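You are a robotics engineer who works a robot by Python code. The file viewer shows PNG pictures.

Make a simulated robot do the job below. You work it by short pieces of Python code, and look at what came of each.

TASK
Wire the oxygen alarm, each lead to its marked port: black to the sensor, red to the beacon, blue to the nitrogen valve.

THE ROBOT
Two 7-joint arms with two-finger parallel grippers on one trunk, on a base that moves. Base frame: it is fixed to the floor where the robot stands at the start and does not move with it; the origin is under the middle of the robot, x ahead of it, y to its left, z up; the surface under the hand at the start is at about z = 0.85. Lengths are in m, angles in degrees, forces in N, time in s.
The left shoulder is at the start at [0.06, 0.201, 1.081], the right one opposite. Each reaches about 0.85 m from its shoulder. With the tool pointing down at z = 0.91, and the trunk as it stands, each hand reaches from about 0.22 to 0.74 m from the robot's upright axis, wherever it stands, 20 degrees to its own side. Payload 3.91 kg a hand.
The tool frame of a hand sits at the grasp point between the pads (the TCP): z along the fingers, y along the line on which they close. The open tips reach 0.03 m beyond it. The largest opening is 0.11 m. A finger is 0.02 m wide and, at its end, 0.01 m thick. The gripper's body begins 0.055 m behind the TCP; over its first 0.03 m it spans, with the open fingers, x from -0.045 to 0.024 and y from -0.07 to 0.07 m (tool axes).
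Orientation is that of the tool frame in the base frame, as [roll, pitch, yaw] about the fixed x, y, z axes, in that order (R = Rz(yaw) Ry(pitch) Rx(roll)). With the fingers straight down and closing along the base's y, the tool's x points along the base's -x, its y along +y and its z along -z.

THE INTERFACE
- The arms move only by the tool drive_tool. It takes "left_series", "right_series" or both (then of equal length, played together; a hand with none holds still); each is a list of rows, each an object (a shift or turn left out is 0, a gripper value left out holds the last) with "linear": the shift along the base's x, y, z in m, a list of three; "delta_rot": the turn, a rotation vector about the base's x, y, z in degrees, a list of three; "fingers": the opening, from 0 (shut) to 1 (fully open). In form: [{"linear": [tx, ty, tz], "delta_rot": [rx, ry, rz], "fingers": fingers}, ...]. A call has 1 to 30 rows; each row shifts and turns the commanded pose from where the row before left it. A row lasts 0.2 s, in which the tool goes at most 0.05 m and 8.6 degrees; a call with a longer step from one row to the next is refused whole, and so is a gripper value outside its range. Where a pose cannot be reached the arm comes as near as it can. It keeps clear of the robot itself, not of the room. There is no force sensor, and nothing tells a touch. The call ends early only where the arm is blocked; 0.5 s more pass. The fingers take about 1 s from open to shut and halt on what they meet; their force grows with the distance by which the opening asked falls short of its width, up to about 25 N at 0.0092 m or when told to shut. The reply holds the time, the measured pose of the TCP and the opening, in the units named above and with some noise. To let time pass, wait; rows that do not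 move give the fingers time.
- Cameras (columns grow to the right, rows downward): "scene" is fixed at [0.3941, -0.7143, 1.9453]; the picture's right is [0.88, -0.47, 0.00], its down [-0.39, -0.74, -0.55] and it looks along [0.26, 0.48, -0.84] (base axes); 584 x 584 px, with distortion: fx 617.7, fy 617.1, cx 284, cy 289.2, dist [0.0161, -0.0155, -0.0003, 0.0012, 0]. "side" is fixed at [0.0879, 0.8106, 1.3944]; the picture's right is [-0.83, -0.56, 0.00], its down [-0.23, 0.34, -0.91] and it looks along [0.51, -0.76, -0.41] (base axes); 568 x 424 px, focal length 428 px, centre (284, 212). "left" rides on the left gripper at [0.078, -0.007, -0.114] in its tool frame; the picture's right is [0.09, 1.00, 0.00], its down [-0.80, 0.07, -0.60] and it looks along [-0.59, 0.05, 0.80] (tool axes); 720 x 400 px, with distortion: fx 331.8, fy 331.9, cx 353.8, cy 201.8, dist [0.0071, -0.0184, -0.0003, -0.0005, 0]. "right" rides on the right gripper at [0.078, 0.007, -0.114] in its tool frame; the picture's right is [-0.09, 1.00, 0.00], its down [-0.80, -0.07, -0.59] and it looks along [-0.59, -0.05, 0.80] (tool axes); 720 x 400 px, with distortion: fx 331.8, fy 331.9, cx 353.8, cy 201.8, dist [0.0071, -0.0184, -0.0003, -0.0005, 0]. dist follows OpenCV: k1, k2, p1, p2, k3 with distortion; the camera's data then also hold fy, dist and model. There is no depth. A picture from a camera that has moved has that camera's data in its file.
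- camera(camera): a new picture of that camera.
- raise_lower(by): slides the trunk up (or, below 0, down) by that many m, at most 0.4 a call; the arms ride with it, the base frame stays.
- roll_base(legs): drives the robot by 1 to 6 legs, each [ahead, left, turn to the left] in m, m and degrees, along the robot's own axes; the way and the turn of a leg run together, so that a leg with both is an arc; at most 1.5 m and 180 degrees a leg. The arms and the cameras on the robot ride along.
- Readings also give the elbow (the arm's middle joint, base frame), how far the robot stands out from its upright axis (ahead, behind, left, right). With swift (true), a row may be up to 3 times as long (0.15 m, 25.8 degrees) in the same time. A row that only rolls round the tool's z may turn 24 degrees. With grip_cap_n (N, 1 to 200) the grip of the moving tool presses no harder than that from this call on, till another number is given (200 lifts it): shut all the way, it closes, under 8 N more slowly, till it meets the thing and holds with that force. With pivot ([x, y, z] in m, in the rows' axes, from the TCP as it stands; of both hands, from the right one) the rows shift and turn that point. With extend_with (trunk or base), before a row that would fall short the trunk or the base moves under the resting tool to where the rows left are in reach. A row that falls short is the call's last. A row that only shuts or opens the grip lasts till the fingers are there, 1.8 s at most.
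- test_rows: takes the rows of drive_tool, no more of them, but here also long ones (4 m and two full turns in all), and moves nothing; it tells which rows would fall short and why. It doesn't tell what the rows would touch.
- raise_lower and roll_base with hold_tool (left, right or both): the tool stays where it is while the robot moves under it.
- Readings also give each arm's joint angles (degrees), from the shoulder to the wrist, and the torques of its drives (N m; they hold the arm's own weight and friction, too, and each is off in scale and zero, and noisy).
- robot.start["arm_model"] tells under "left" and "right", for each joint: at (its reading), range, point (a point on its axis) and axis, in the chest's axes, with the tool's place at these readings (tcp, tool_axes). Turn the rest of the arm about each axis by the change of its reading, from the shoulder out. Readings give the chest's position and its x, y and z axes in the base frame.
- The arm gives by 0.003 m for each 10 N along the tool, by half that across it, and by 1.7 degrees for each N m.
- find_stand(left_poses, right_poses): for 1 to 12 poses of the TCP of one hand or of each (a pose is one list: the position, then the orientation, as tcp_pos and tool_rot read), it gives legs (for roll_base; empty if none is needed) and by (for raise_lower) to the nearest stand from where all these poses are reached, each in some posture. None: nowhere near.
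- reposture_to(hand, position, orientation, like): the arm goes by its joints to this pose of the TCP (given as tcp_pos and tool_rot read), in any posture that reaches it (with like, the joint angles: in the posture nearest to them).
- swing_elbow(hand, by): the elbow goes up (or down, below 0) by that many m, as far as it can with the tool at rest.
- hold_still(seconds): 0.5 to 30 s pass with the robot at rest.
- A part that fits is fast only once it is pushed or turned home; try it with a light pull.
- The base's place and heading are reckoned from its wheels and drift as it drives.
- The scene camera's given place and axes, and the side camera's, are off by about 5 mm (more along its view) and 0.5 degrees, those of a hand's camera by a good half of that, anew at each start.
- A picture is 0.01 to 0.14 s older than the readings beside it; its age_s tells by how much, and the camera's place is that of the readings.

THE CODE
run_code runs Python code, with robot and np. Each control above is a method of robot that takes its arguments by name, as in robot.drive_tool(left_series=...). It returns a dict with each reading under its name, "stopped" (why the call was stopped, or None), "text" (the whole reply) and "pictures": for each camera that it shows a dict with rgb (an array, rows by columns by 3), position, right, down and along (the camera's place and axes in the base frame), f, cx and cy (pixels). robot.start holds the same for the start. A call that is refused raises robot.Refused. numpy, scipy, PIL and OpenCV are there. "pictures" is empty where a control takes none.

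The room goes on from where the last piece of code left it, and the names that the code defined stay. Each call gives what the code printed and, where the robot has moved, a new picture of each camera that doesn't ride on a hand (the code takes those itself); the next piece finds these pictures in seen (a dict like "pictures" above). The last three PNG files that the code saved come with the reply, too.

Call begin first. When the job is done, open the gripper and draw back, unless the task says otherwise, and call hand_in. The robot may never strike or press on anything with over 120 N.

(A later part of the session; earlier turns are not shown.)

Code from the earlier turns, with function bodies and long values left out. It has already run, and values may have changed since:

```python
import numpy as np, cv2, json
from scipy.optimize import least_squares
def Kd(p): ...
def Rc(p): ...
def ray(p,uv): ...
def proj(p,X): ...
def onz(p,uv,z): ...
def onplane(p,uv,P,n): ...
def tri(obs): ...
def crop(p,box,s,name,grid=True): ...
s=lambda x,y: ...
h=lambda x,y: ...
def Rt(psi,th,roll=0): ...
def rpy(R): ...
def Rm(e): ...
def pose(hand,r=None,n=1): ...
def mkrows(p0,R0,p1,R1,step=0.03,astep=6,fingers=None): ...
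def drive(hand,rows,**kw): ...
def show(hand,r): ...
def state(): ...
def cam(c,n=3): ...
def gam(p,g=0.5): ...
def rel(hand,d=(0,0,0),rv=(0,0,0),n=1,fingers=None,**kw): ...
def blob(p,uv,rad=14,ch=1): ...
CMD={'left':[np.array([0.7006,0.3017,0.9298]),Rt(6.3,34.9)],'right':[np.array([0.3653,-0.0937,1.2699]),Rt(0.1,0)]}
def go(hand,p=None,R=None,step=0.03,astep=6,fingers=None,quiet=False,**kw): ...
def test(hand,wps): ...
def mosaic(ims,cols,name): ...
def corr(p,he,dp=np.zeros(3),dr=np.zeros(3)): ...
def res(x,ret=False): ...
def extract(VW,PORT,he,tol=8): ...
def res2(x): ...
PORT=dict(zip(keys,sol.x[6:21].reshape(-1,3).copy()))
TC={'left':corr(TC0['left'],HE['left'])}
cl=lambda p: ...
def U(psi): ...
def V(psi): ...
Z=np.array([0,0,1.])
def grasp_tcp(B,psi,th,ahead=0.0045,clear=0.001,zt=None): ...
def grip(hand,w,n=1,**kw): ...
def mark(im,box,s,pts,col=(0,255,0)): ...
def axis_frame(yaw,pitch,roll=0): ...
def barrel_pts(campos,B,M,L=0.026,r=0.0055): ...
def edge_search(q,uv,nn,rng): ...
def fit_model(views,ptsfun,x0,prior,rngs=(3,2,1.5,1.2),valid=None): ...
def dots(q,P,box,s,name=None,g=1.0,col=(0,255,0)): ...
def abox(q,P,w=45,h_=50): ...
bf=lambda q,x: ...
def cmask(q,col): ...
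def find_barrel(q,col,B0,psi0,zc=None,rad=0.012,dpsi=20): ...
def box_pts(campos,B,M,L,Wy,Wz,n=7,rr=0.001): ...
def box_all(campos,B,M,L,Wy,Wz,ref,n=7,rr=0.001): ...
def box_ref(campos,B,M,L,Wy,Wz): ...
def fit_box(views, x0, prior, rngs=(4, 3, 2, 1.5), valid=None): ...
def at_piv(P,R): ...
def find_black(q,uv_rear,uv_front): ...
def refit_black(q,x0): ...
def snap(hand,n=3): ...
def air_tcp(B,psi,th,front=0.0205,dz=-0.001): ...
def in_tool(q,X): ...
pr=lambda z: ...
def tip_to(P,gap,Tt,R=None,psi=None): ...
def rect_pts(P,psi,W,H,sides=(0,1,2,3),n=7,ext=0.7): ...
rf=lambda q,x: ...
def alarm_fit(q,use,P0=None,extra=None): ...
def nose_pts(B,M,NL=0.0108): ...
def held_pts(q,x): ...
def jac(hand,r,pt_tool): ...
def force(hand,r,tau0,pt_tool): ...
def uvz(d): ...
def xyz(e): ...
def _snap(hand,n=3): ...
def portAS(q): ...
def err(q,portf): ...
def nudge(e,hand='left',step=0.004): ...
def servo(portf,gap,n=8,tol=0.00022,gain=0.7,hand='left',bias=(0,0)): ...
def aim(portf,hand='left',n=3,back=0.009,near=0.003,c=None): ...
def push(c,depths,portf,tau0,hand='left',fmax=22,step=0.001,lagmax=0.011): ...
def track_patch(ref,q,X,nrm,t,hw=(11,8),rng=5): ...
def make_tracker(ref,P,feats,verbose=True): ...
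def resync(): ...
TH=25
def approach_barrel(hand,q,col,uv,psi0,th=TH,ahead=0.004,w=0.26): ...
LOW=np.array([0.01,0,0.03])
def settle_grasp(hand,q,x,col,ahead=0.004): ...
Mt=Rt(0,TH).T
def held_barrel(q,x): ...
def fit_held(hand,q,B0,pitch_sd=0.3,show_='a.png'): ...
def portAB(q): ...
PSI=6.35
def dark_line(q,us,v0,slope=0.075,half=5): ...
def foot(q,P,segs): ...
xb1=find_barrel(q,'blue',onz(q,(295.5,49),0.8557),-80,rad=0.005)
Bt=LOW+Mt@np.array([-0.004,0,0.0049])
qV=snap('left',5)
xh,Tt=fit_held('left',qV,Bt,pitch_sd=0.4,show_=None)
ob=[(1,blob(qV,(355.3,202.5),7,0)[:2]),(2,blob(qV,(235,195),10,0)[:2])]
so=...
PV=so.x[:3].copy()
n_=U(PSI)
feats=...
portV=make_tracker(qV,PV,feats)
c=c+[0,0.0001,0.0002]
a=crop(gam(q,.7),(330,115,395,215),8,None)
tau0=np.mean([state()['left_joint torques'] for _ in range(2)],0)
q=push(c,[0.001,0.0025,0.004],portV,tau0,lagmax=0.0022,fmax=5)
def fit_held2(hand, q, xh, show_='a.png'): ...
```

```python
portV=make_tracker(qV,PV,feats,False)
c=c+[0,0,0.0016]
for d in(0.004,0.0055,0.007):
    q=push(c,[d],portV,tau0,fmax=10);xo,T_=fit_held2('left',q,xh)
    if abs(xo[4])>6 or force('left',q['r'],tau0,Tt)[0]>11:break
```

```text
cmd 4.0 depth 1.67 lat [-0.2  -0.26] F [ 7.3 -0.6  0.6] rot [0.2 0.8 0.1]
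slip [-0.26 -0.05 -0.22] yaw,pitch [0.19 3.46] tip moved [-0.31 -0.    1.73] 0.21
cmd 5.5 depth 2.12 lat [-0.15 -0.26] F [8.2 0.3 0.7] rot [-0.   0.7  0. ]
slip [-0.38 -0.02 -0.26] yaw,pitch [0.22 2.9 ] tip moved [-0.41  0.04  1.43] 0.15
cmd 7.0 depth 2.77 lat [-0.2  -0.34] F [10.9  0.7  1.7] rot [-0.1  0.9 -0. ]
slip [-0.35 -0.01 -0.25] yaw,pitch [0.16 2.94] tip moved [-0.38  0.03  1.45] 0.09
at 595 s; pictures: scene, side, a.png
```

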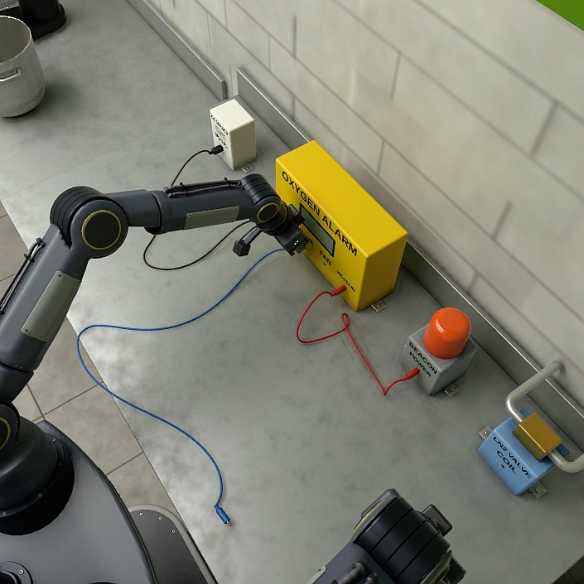

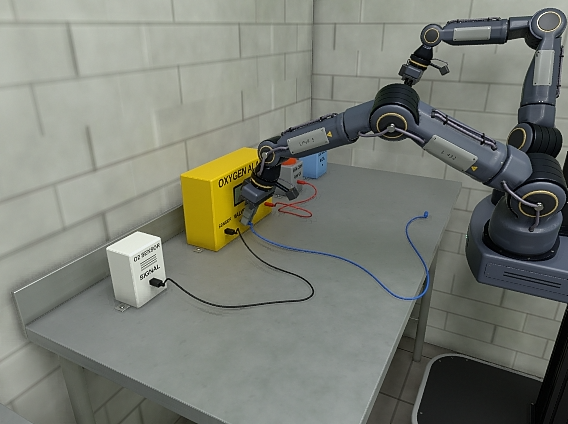

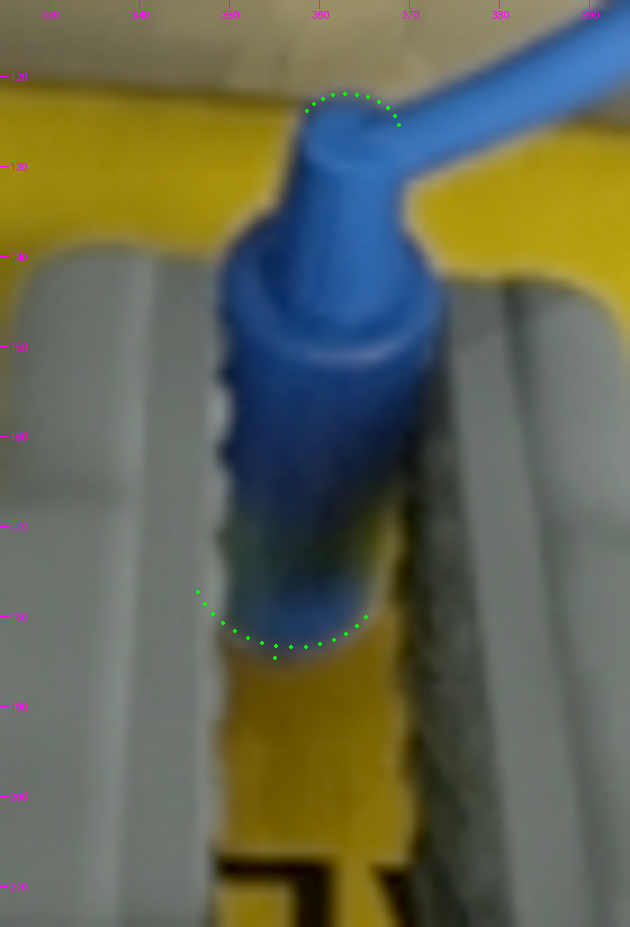

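```python
for d in(0.0085,0.010,0.0115,0.013,0.0145):
    q=push(c,[d],portV,tau0,fmax=10);xo,T_=fit_held2('left',q,xh)
    if abs(xo[4])>6 or force('left',q['r'],tau0,Tt)[0]>15.5:break
```

```text
cmd 8.5 depth 4.91 lat [-0.1  -0.71] F [ 7.8 -1.1  1.9] rot [-0.   0.7  0.1]
slip [-0.23  0.28 -0.19] yaw,pitch [1.33 2.37] tip moved [-0.26  0.86  1.25] 0.1
cmd 10.0 depth 5.17 lat [-0.07 -0.75] F [ 8.1 -1.2  2.4] rot [0.  0.8 0.2]
slip [-0.24  0.26 -0.19] yaw,pitch [1.35 2.25] tip moved [-0.27  0.86  1.18] 0.1
cmd 11.5 depth 6.66 lat [-0.09 -0.82] F [10.7 -0.6  1. ] rot [-0.   1.   0.1]
slip [-0.26  0.27 -0.2 ] yaw,pitch [1.34 2.21] tip moved [-0.28  0.86  1.16] 0.1
cmd 13.0 depth 6.73 lat [-0.14 -0.78] F [13.9 -0.  -0.6] rot [-0.2  1.1  0. ]
slip [-0.28  0.29 -0.21] yaw,pitch [1.36 2.22] tip moved [-0.31  0.89  1.15] 0.1
cmd 14.5 depth 6.78 lat [-0.15 -0.84] F [17.   0.3 -0.6] rot [-0.1  1.4 -0. ]
slip [-0.25  0.26 -0.2 ] yaw,pitch [1.34 2.28] tip moved [-0.28  0.85  1.19] 0.1
at 601 s; pictures: scene, side, a.png
```

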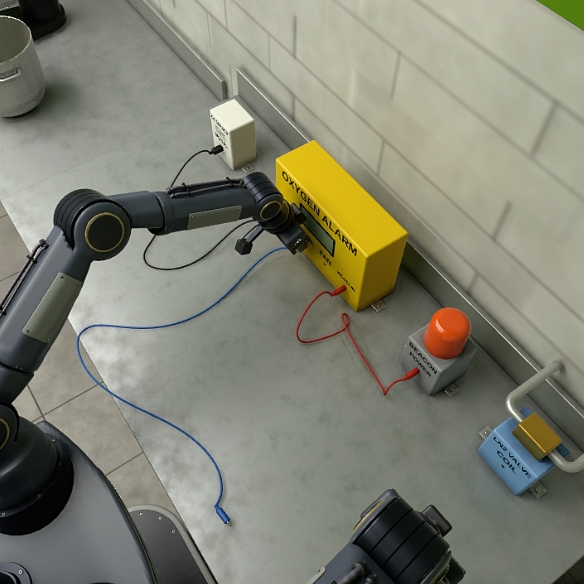

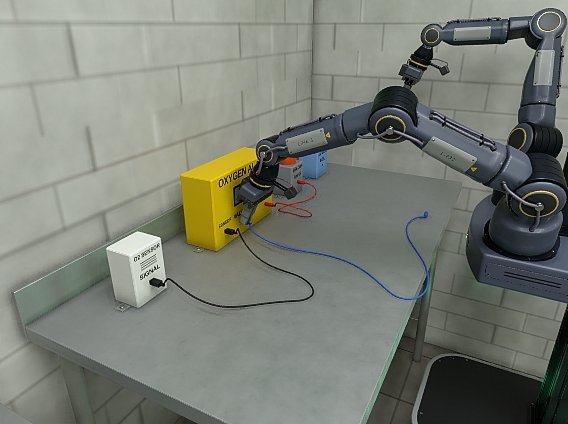

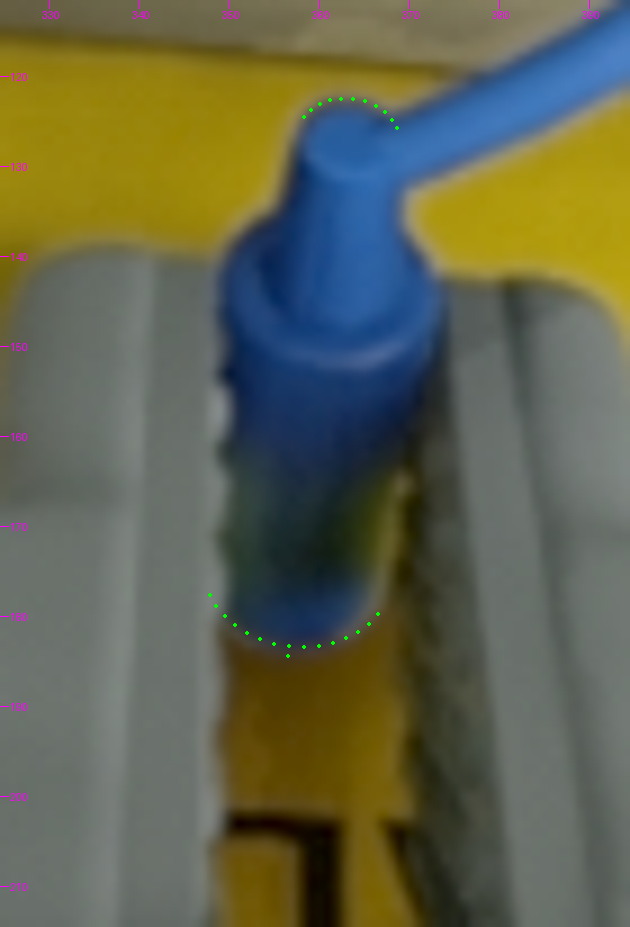

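```python
for d in [0.010,0.007,0.006,0.005,0.004]:
    q=push(c,[d],portV,tau0)
    if force('left',q['r'],tau0,Tt)[0]<-2.8:break
q=push(c,[0.009,0.0135,0.0075],portV,tau0)
grip('left',0.03)
p,R=CMD['left']
go('left',p+0.035*Z-0.008*U(PSI),step=0.006,quiet=True)
go('left',p+0.07*Z-0.05*U(PSI),step=0.015,quiet=True)
go('left',[0.745,-0.09,0.975],Rt(PSI,15),quiet=True)
qa=snap('left',5);crop(gam(qa,.8),(200,60,620,240),4,'a.png')
go('left',[0.73,-0.10,0.965],Rt(55,20))
qb=snap('left',5);crop(gam(qb,.8),(200,40,620,240),4,'b.png');
```

```text
cmd 10.0 depth 6.80 lat [-0.13 -1.17] F [7.5 0.9 1.3] rot [-0.1  0.7 -0. ]
cmd 7.0 depth 6.80 lat [-0.11 -1.64] F [ 2.  -0.3  3.3] rot [0.  0.3 0.1]
cmd 6.0 depth 6.81 lat [-0.14 -2.33] F [-1.6  1.7  3.4] rot [-0.1 -0.1 -0.1]
cmd 5.0 depth 6.76 lat [-0.14 -2.41] F [-3.8  1.8  1.1] rot [-0.  -0.5 -0.1]
cmd 9.0 depth 6.79 lat [-0.09 -2.35] F [2.1 1.  0.9] rot [-0.   0.1  0.1]
cmd 13.5 depth 6.85 lat [-0.13 -2.02] F [11.3  2.   1.2] rot [-0.1  1.   0. ]
cmd 7.5 depth 6.88 lat [-0.16 -2.07] F [0.7 1.5 1.6] rot [ 0.   0.1 -0. ]
grip 0.0305 None
left [ 0.7291 -0.1001  0.9652] [179.6, 20.1, -125.2] w 0.0305 q [-11.7, 54.6, -15.0, 61.3, -28.6, 56.3, 64.6] t 619.0
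at 619 s; pictures: scene, side, a.png, b.png
```

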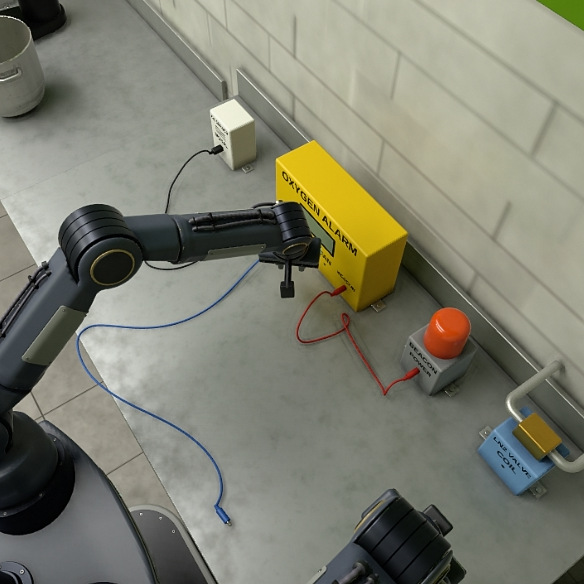

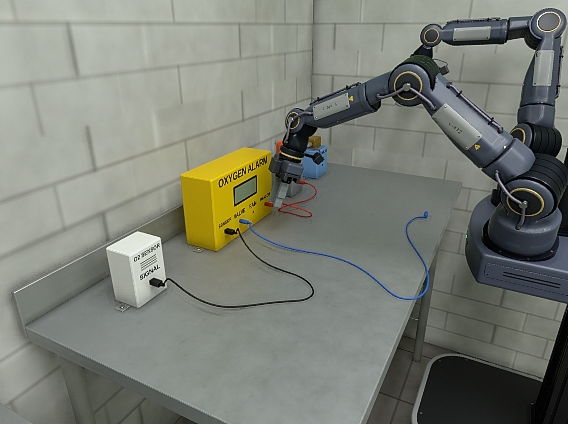

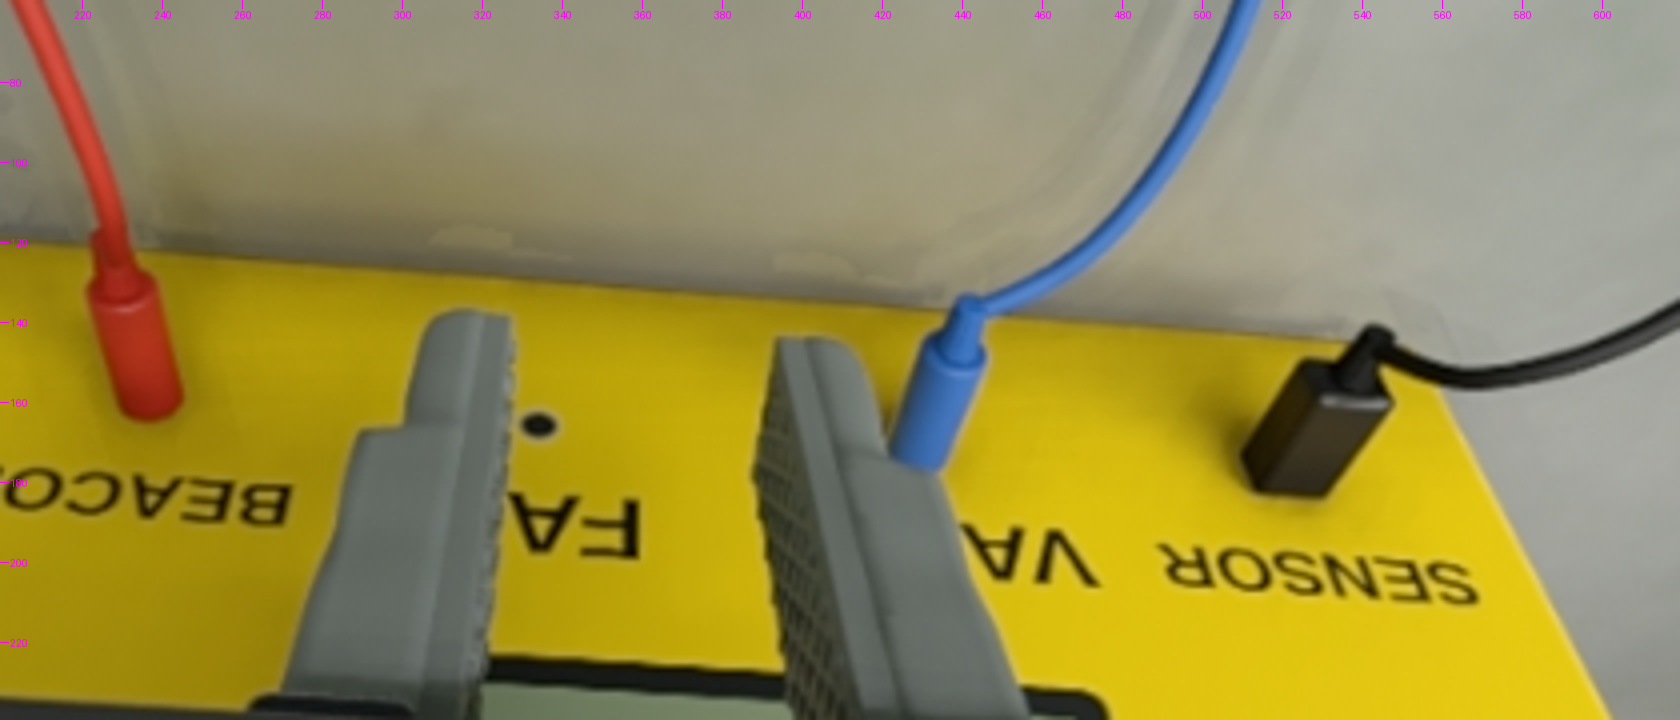

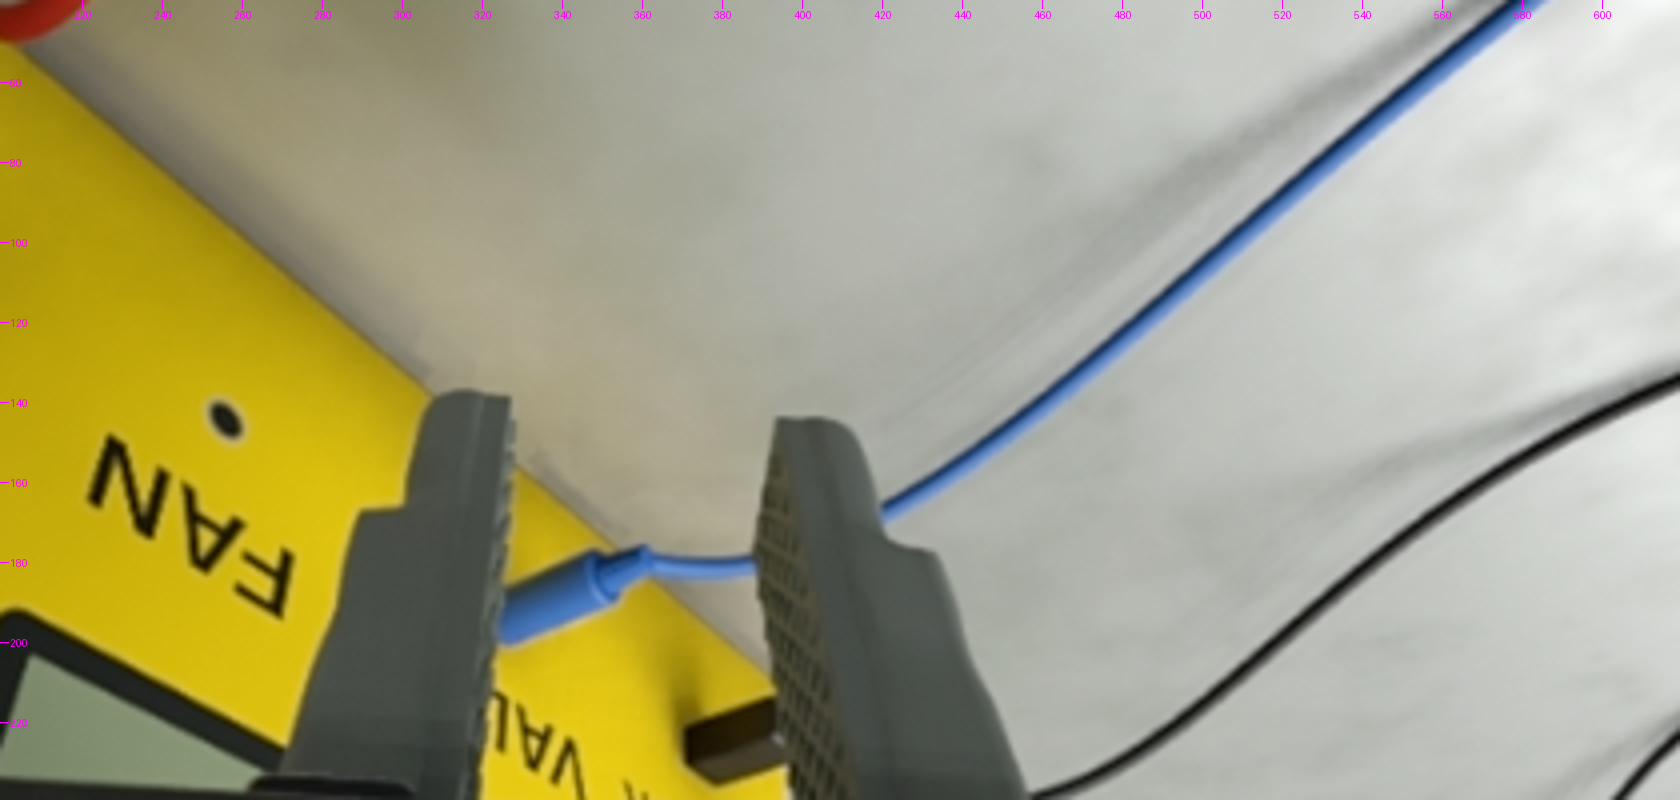

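```python
go('left',[0.735,-0.088,0.965],Rt(55,20),quiet=True);go('left',CMD['left'][0]-0.022*V(55)+[-0.012,0,0],quiet=True)
qb=snap('left',5)
go('left',[0.742,-0.108,0.975],Rt(PSI,15),quiet=True);qa=snap('left',5)
def protr(q,k,iAF):
    Pf=PV-0.07*V(PSI)+[0,0,0.0007];e=proj(q,Pf);b=blob(q,e,10,0);Pf=onplane(q,b[:2],Pf,U(PSI));P=Pf+iAF*0.07*V(PSI)
    f=lambda q,x:barrel_pts(q['position'],P-x[0]*U(PSI)+x[1]*V(PSI)+x[2]*Z-0.026*axis_frame(x[3],x[4])[:,0],axis_frame(x[3],x[4]),0.026,0.0057)
    x,e=fit_model([q],f,[0.0005,0,0,PSI,0],[None,(0,.0003),(0,.0001),(PSI,2),(0,2)],rngs=(3,2,1.5));print(k,'gap to face mm %.2f'%(x[0]*1000),(x[1:3]*1000).round(2),x[3:].round(1),round(e,2))
    return dots(q,np.r_[f(q,x)[0],[P]],abox(q,P-0.014*U(PSI),35,35),8,None,0.8)
mosaic([protr(qa,'red',-1),protr(qa,'blue',1),protr(qb,'blue oblique',1)],3,'a.png')
```

```text
red gap to face mm -0.61 [-0.31  0.01] [7.1 1.4] 0.1
blue gap to face mm -0.18 [0.76 0.01] [5.9 0.9] 0.1
blue oblique gap to face mm -0.29 [1.34 0.02] [4.4 1.6] 0.11
at 624 s; pictures: scene, side, a.png
```

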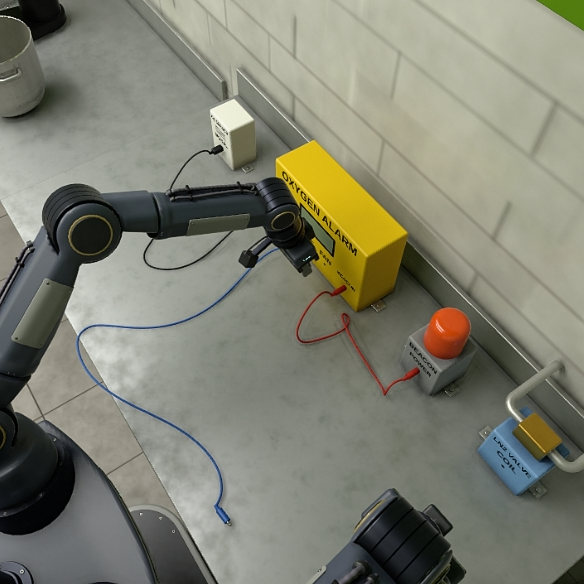

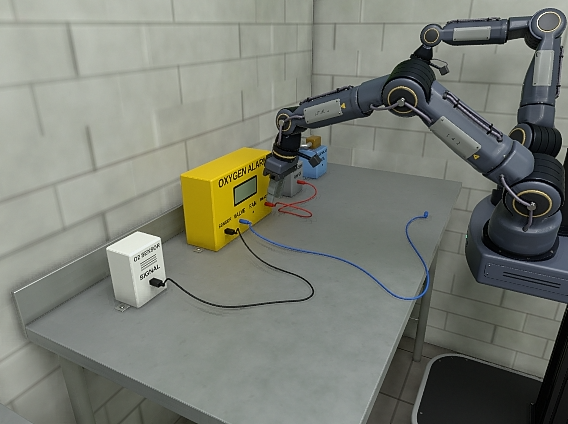

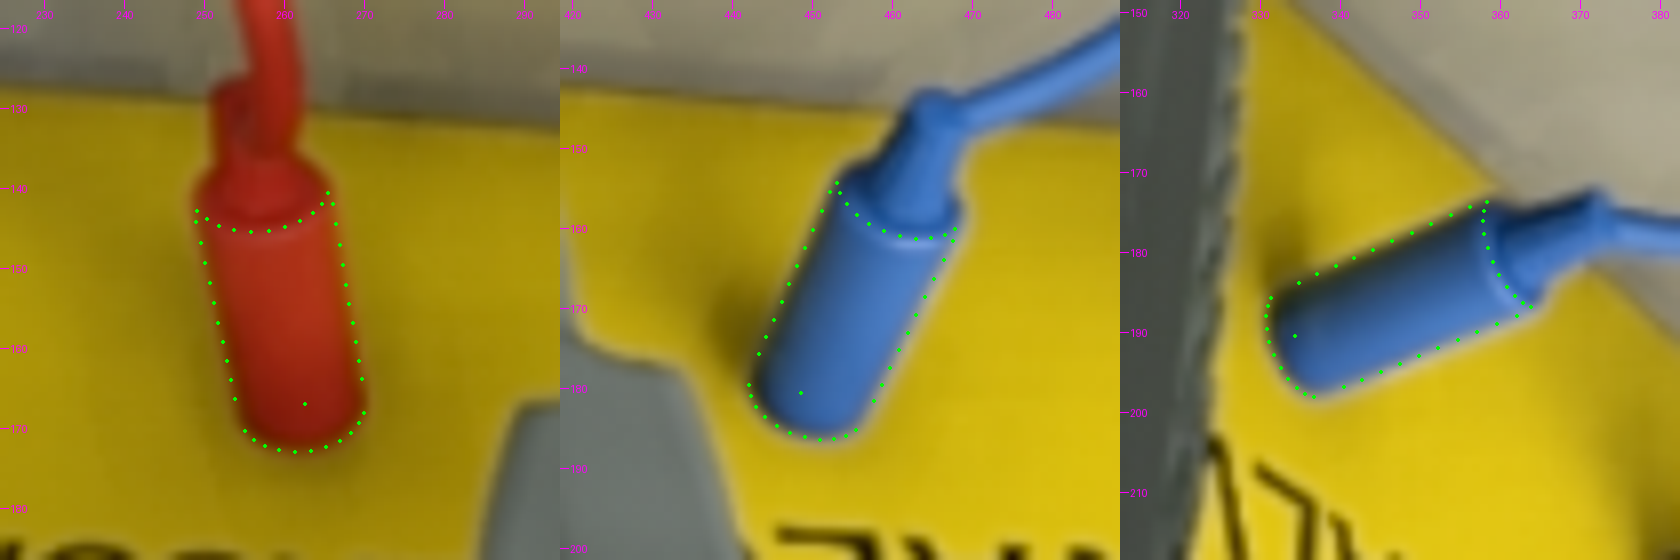

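```python
go('left',[0.66,-0.15,1.03],Rt(0,20),quiet=True)
go('left',[0.56,-0.36,1.02],Rt(-40,25),quiet=True)
p,R=grasp_tcp(xb1[:3],xb1[3],TH)
test('left',[(p+0.06*Z,R),(p,R),(p+0.05*Z,R),([0.52,-0.50,0.93],Rt(-45,TH)),([0.62,-0.54,0.92],Rt(-10,TH)),([0.62,-0.54,0.881],Rt(-10,TH))])
go('left',p+0.06*Z,R)
q=snap('left');crop(q,(160,0,580,220),3,'b.png');print(proj(q,xb1[:3]))
q0,x=approach_barrel('left',q,'blue',proj(q,xb1[:3]),xb1[3],ahead=0.006)
dots(q0,bf(q0,x)[0],(300,100,420,220),8,'a.png',0.7);
```

```text
every row is in reach
left [ 0.4122 -0.4335  0.9412] [-179.9, 25.3, 102.7] w 0.0305 q [-16.4, 37.4, 24.5, 125.6, -41.0, 18.6, -9.4] t 629.7
[359.4489  59.2273]
barrel [  0.4114  -0.4347   0.8557 -78.2224] score 1.0 res 0.15
barrel [  0.4109  -0.4337   0.8557 -77.8678] score 1.0 res 0.19
off [0.0009 0.0033 0.0007]
barrel [  0.4109  -0.4346   0.8557 -77.3569] score 1.0 res 0.12
off [0.0009 0.0014 0.    ]
barrel [  0.4118  -0.4346   0.8557 -77.6358] score 1.0 res 0.18
left to go (along, across, z) [0.088  0.6511 0.1042] F [-0.4 -0.1 -1.2]
at 634 s; pictures: scene, side, b.png, a.png
```

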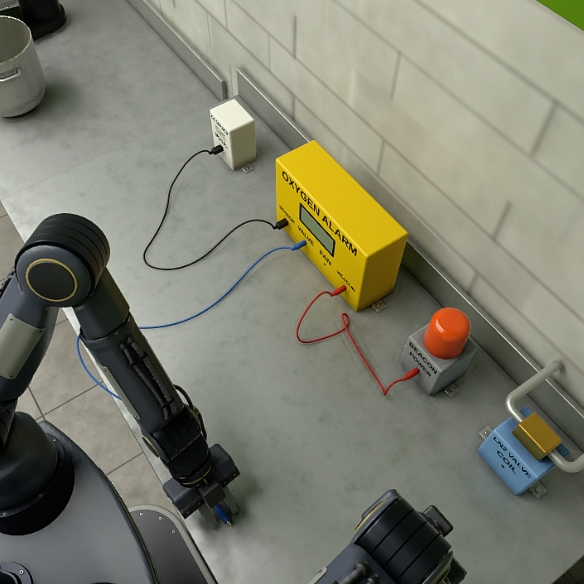

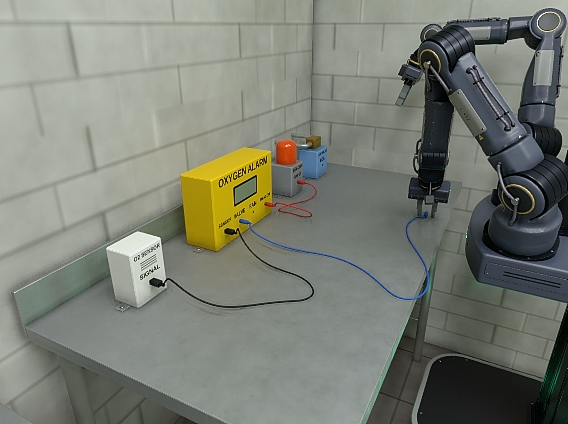

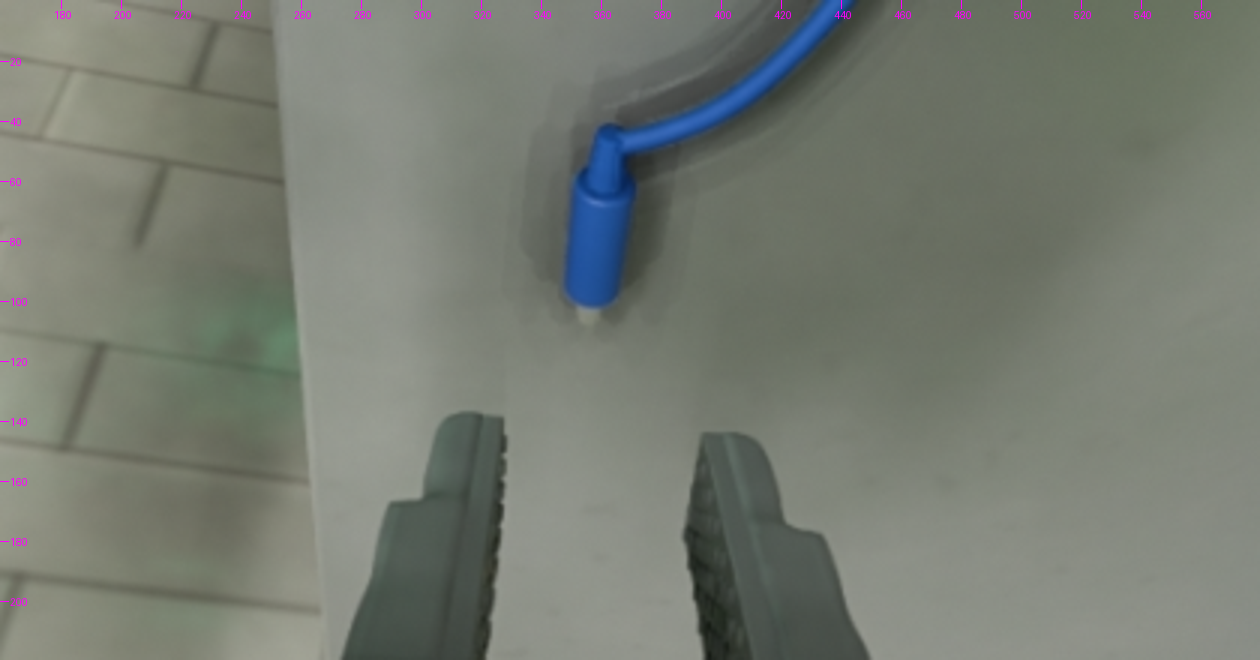

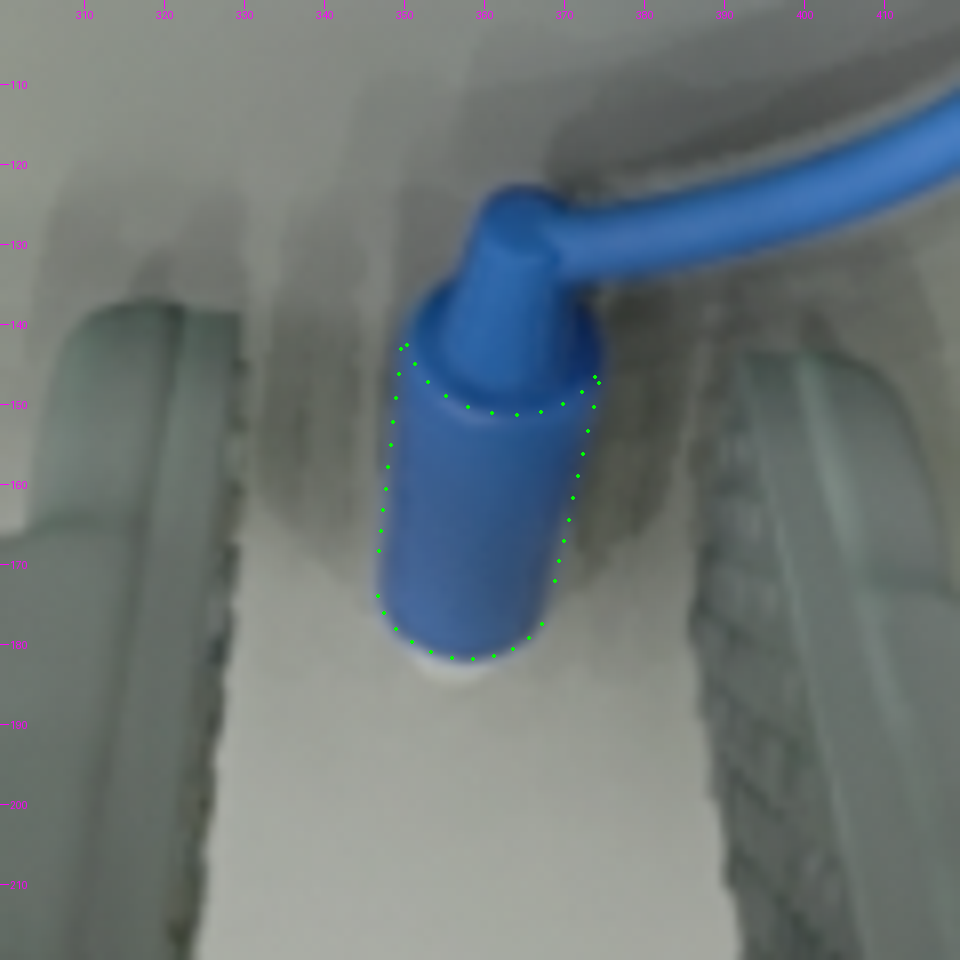

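```python
zg=CMD['left'][0][2]
grip('left',0)
go('left',CMD['left'][0]+0.05*Z,step=0.01,quiet=True)
go('left',[0.53,-0.49,0.94],Rt(-45,TH),step=0.02,quiet=True)
go('left',[0.68,-0.54,0.93],Rt(-10,TH),step=0.02,quiet=True)
go('left',[0.665,-0.525,0.90],step=0.01,quiet=True)
r=go('left',[0.665,-0.525,0.8835],step=0.004);q=snap('left')
go('left',CMD['left'][0]+(0.8825-q['tcp'][2])*Z,quiet=True)
grip('left',0.035)
go('left',[0.655,-0.525,0.94],step=0.012,quiet=True)
q=snap('left');crop(q,(0,0,720,260),2,'b.png');
```

```text
grip 0.0105 None
left [ 0.6665 -0.5236  0.8832] [180.0, 25.2, 170.0] w 0.0105 q [-43.9, 72.1, -9.0, 68.1, -31.1, 33.2, 46.6] t 643.5
grip 0.0357 None
at 647 s; pictures: scene, side, b.png
```

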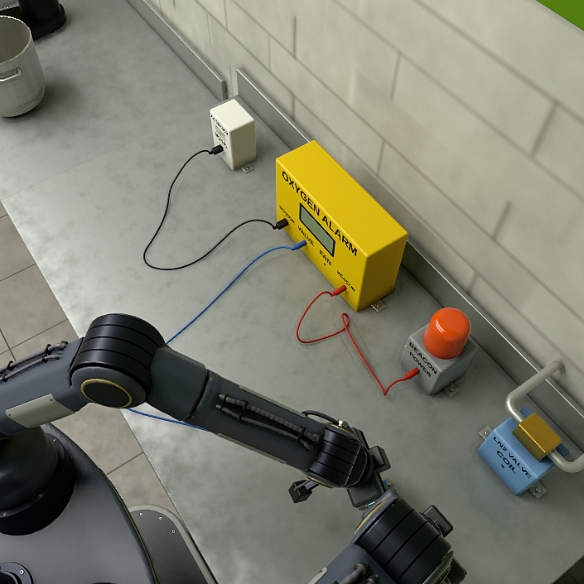

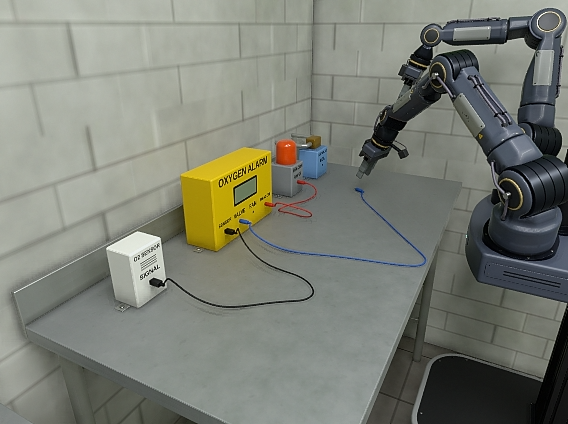

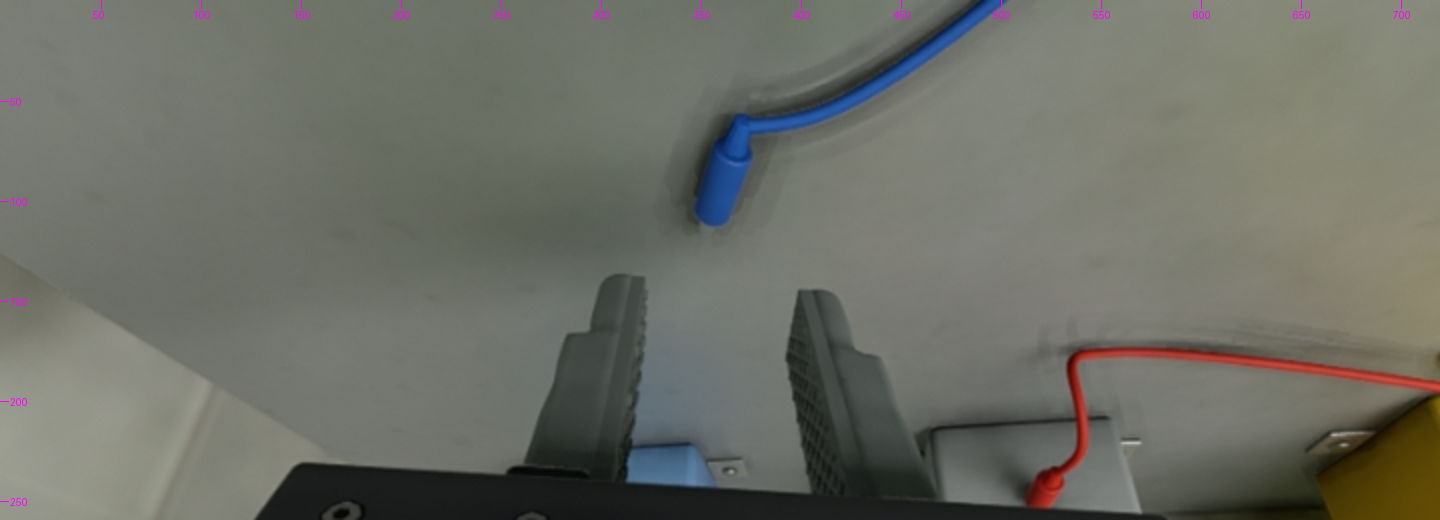

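```python
xb1=find_barrel(q,'blue',onz(q,(367,75),0.8557),-20,rad=0.005)
go('left',[0.72,-0.50,0.97],Rt(-20,40),quiet=True)
qv=snap('left',4);crop(qv,(160,60,560,250),4,'a.png')
go('left',[0.66,-0.40,1.02],Rt(-10,30),quiet=True)
go('left',[0.60,-0.20,1.08],Rt(0,20),quiet=True)
p,R=grasp_tcp(xb1[:3],xb1[3],TH)
Pv0=xyz([0.80,-0.70,0.894])
test('right',[(p+0.06*Z,R),(p,R),(p+0.05*Z,R),tip_to(Pv0,0.05,Tt),tip_to(Pv0,-0.02,Tt)])
r=go('right',[0.64,-0.58,1.05],Rt(-5,TH));print(r['stands out'],r['right_elbow'])
r=go('right',p+0.06*Z,R,fingers=0.26);print(r['stands out'],r['right_elbow'])
q=snap('right');crop(q,(160,0,580,220),3,'b.png');print(proj(q,xb1[:3]))
```

```text
barrel [  0.6659  -0.522    0.8557 -18.9594] score 1.0 res 0.15
every row is in reach
right [ 0.6406 -0.5784  1.0511] [-179.9, 25.0, 175.1] w 0.0301 q [28.5, 25.4, 45.5, 102.9, -61.5, 53.6, 54.4] t 654.1
[0.55, 0.287, 0.327, 0.45] [0.3248, -0.7574, 1.3454]
right [ 0.6686 -0.5212  0.9426] [-179.9, 24.9, 161.2] w 0.0292 q [13.7, 44.9, 33.8, 99.3, -81.2, 55.4, 88.6] t 655.6
[0.584, 0.287, 0.327, 0.414] [0.424, -0.7128, 1.2857]
[344.5854  44.8205]
at 656 s; pictures: scene, side, a.png, b.png
```

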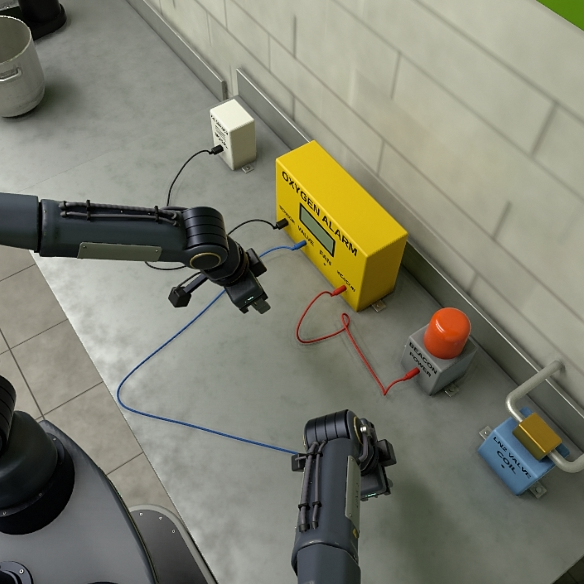

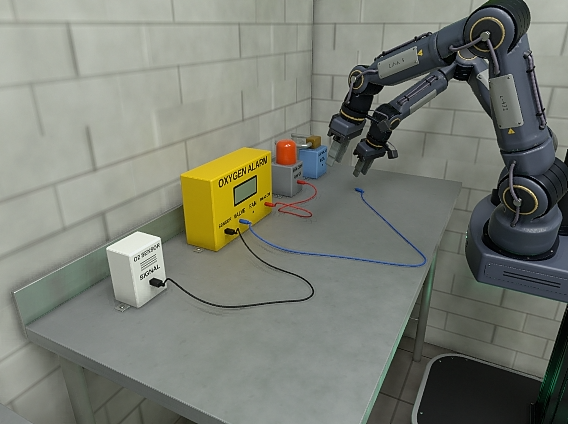

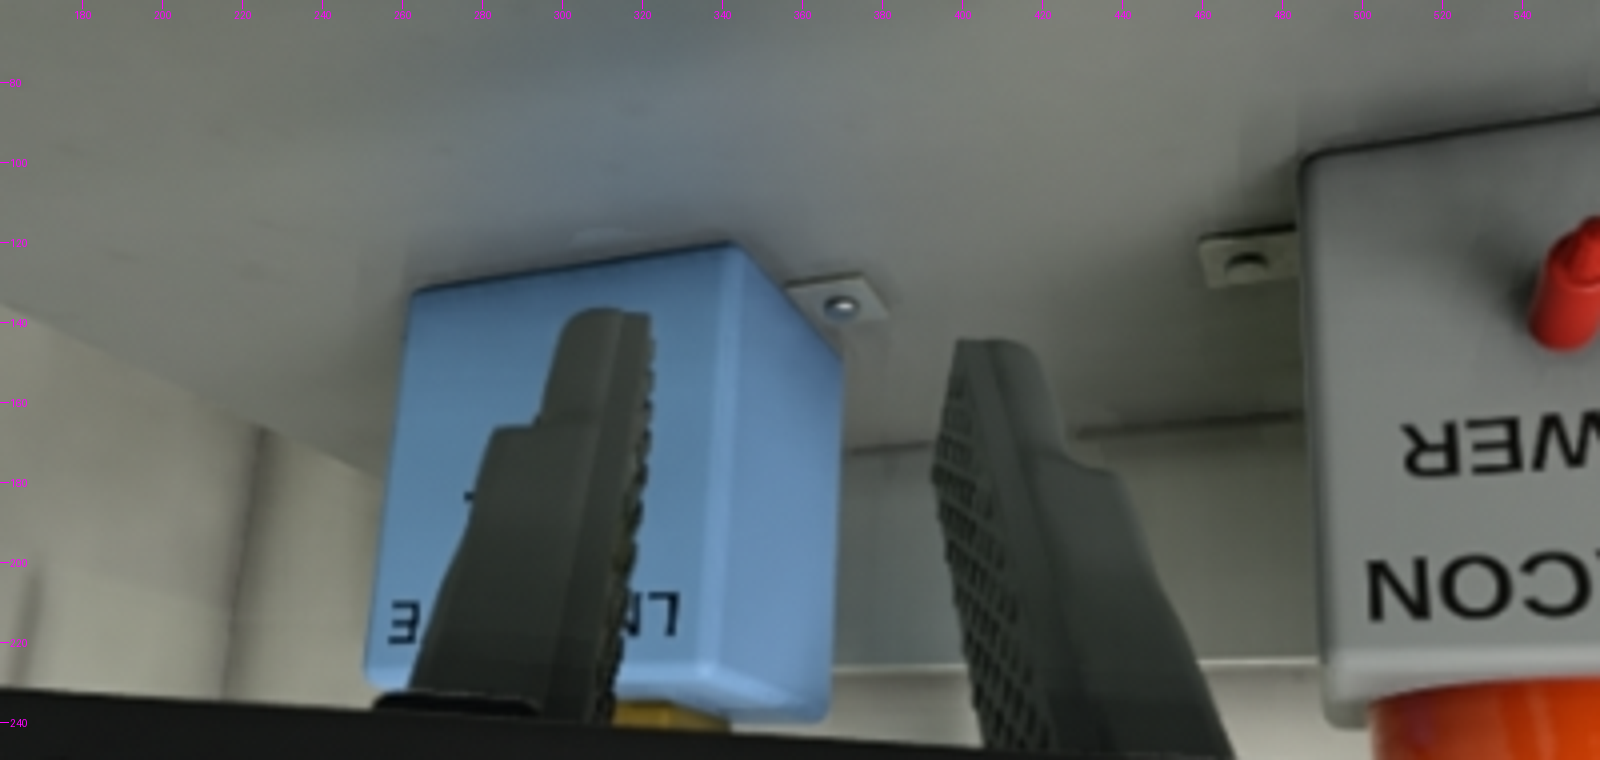

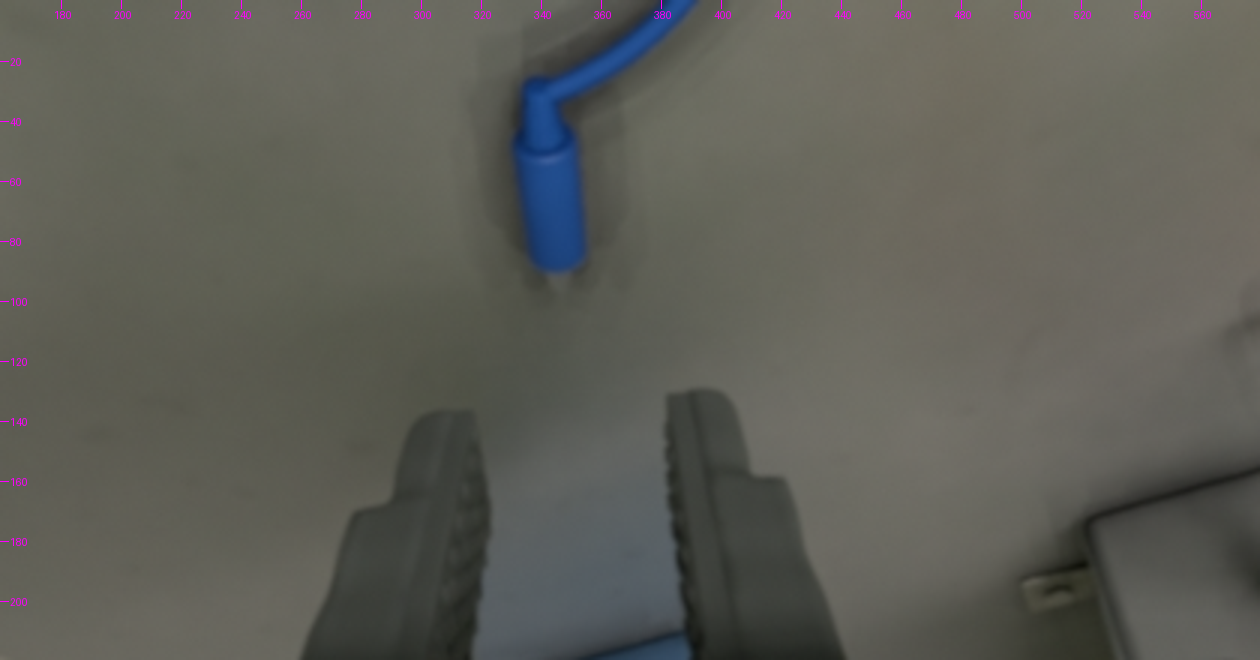

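```python
a_,b_=onz(qv,(263,132.5),0.8515),onz(qv,(342,120),0.8515);print('valve foot',uvz(a_),uvz(b_))
PVal=(a_+b_)/2;PVal[2]=0.8942;print(PVal)
q0,x=approach_barrel('right',q,'blue',(341.5,46),-19)
q0,x=settle_grasp('right',q0,x,'blue')
dots(q0,bf(q0,x)[0],(290,95,410,215),8,'a.png',0.7);
```

```text
valve foot [ 0.8059 -0.7482  0.8515] [ 0.8043 -0.6531  0.8515]
[ 0.8777 -0.6073  0.8942]
barrel [  0.6648  -0.5238   0.8557 -19.0362] score 1.0 res 0.1
barrel [  0.6646  -0.5227   0.8557 -19.7651] score 1.0 res 0.19
off [0.0033 0.0014 0.0011]
barrel [  0.6642  -0.5227   0.8557 -18.9122] score 1.0 res 0.14
off [0.0014 0.001  0.0016]
barrel [  0.663   -0.5225   0.8557 -18.3763] score 1.0 res 0.2
left to go (along, across, z) [-1.0393  1.4067  1.5747] F [ 0.5 -1.5 -2.8]
low z 0.8494 F [ 0.7  1.6 -2.6]
barrel [  0.6657  -0.5224   0.855  -19.3039] score 1.0 res 0.18
shift along, across 0.5874327077716736 1.3729217731795724
barrel [  0.6642  -0.5227   0.855  -19.3528] score 1.0 res 0.23
low corner vs rear: ahead 4.3 across -0.3 below axis 5.7 [0.2 2.8 0.1]
at 663 s; pictures: scene, side, a.png
```

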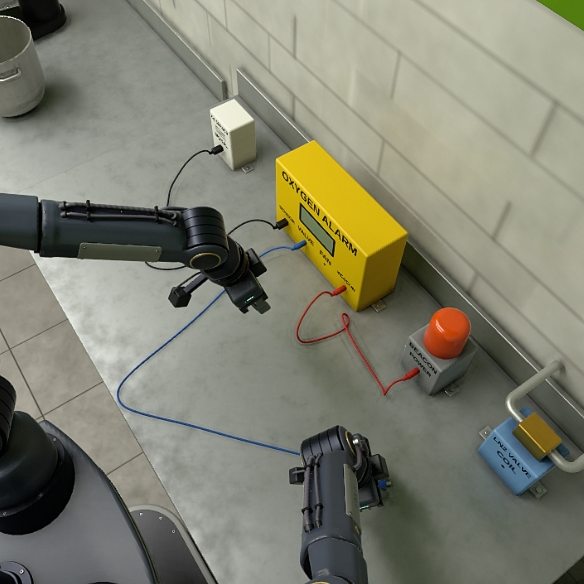

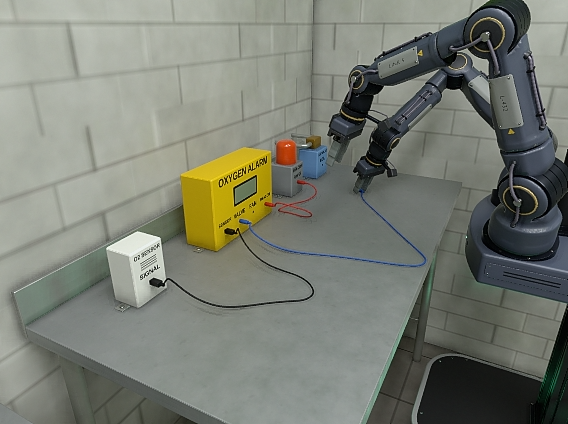

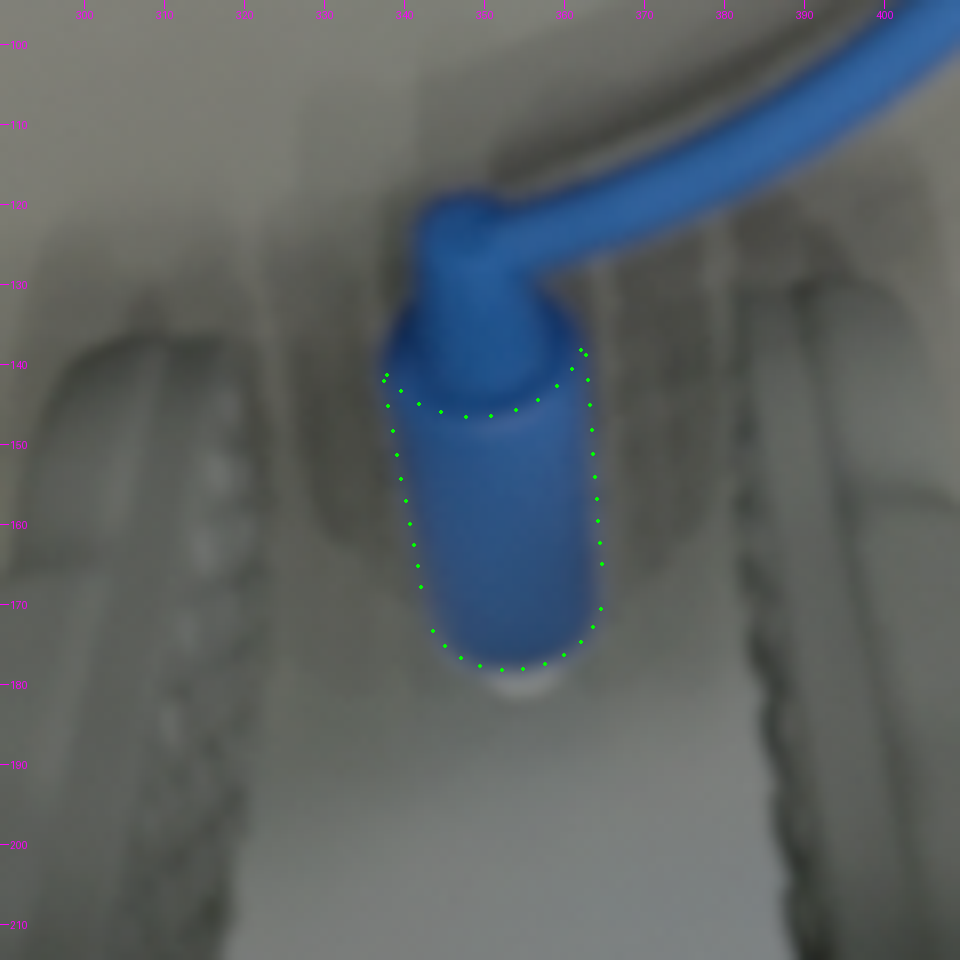

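```python
go('right',CMD['right'][0]+0.0004*Z,quiet=True)
grip('right',0);q1=snap('right')
Bt=LOW+Mt@np.array([-0.0043,0,0.0055])
go('right',CMD['right'][0]+0.05*Z,step=0.01,quiet=True)
q2=snap('right');xh,Tt=fit_held('right',q2,Bt,show_=None)
r=go('right',*tip_to(PVal+0.01*Z,0.07,Tt),step=0.02);print(r['stands out'],r['right_elbow'])
r=go('right',*tip_to(PVal-0.003*Z,0.024,Tt),step=0.01);print(r['stands out'],r['right_elbow'])
q3=snap('right',5);print(proj(q3,PVal))
mosaic([crop(gam(q,.7),(320,105,390,215),7,None) for q in(q1,q2,q3)],3,'a.png');crop(q3,(220,90,490,250),5,'b.png');
```

```text
grip 0.0104 None
held [10.18 -0.1  23.31] [-0.09 -0.56] 2.41 res 0.08 tip [-21.67  -0.15  38.54]
right [ 0.7727 -0.617   0.9305] [179.9, 24.9, -173.8] w 0.0104 q [30.5, 52.7, 40.7, 77.4, -69.7, 47.1, 30.8] t 669.4
[0.67, 0.287, 0.327, 0.48] [0.4324, -0.7752, 1.2266]
right [ 0.8184 -0.6138  0.9161] [179.9, 24.9, -173.8] w 0.0104 q [27.1, 60.7, 41.5, 64.1, -69.5, 50.5, 24.7] t 670.8
[0.715, 0.287, 0.327, 0.463] [0.4613, -0.754, 1.1909]
[357.8948 205.9712]
at 671 s; pictures: scene, side, a.png, b.png
```

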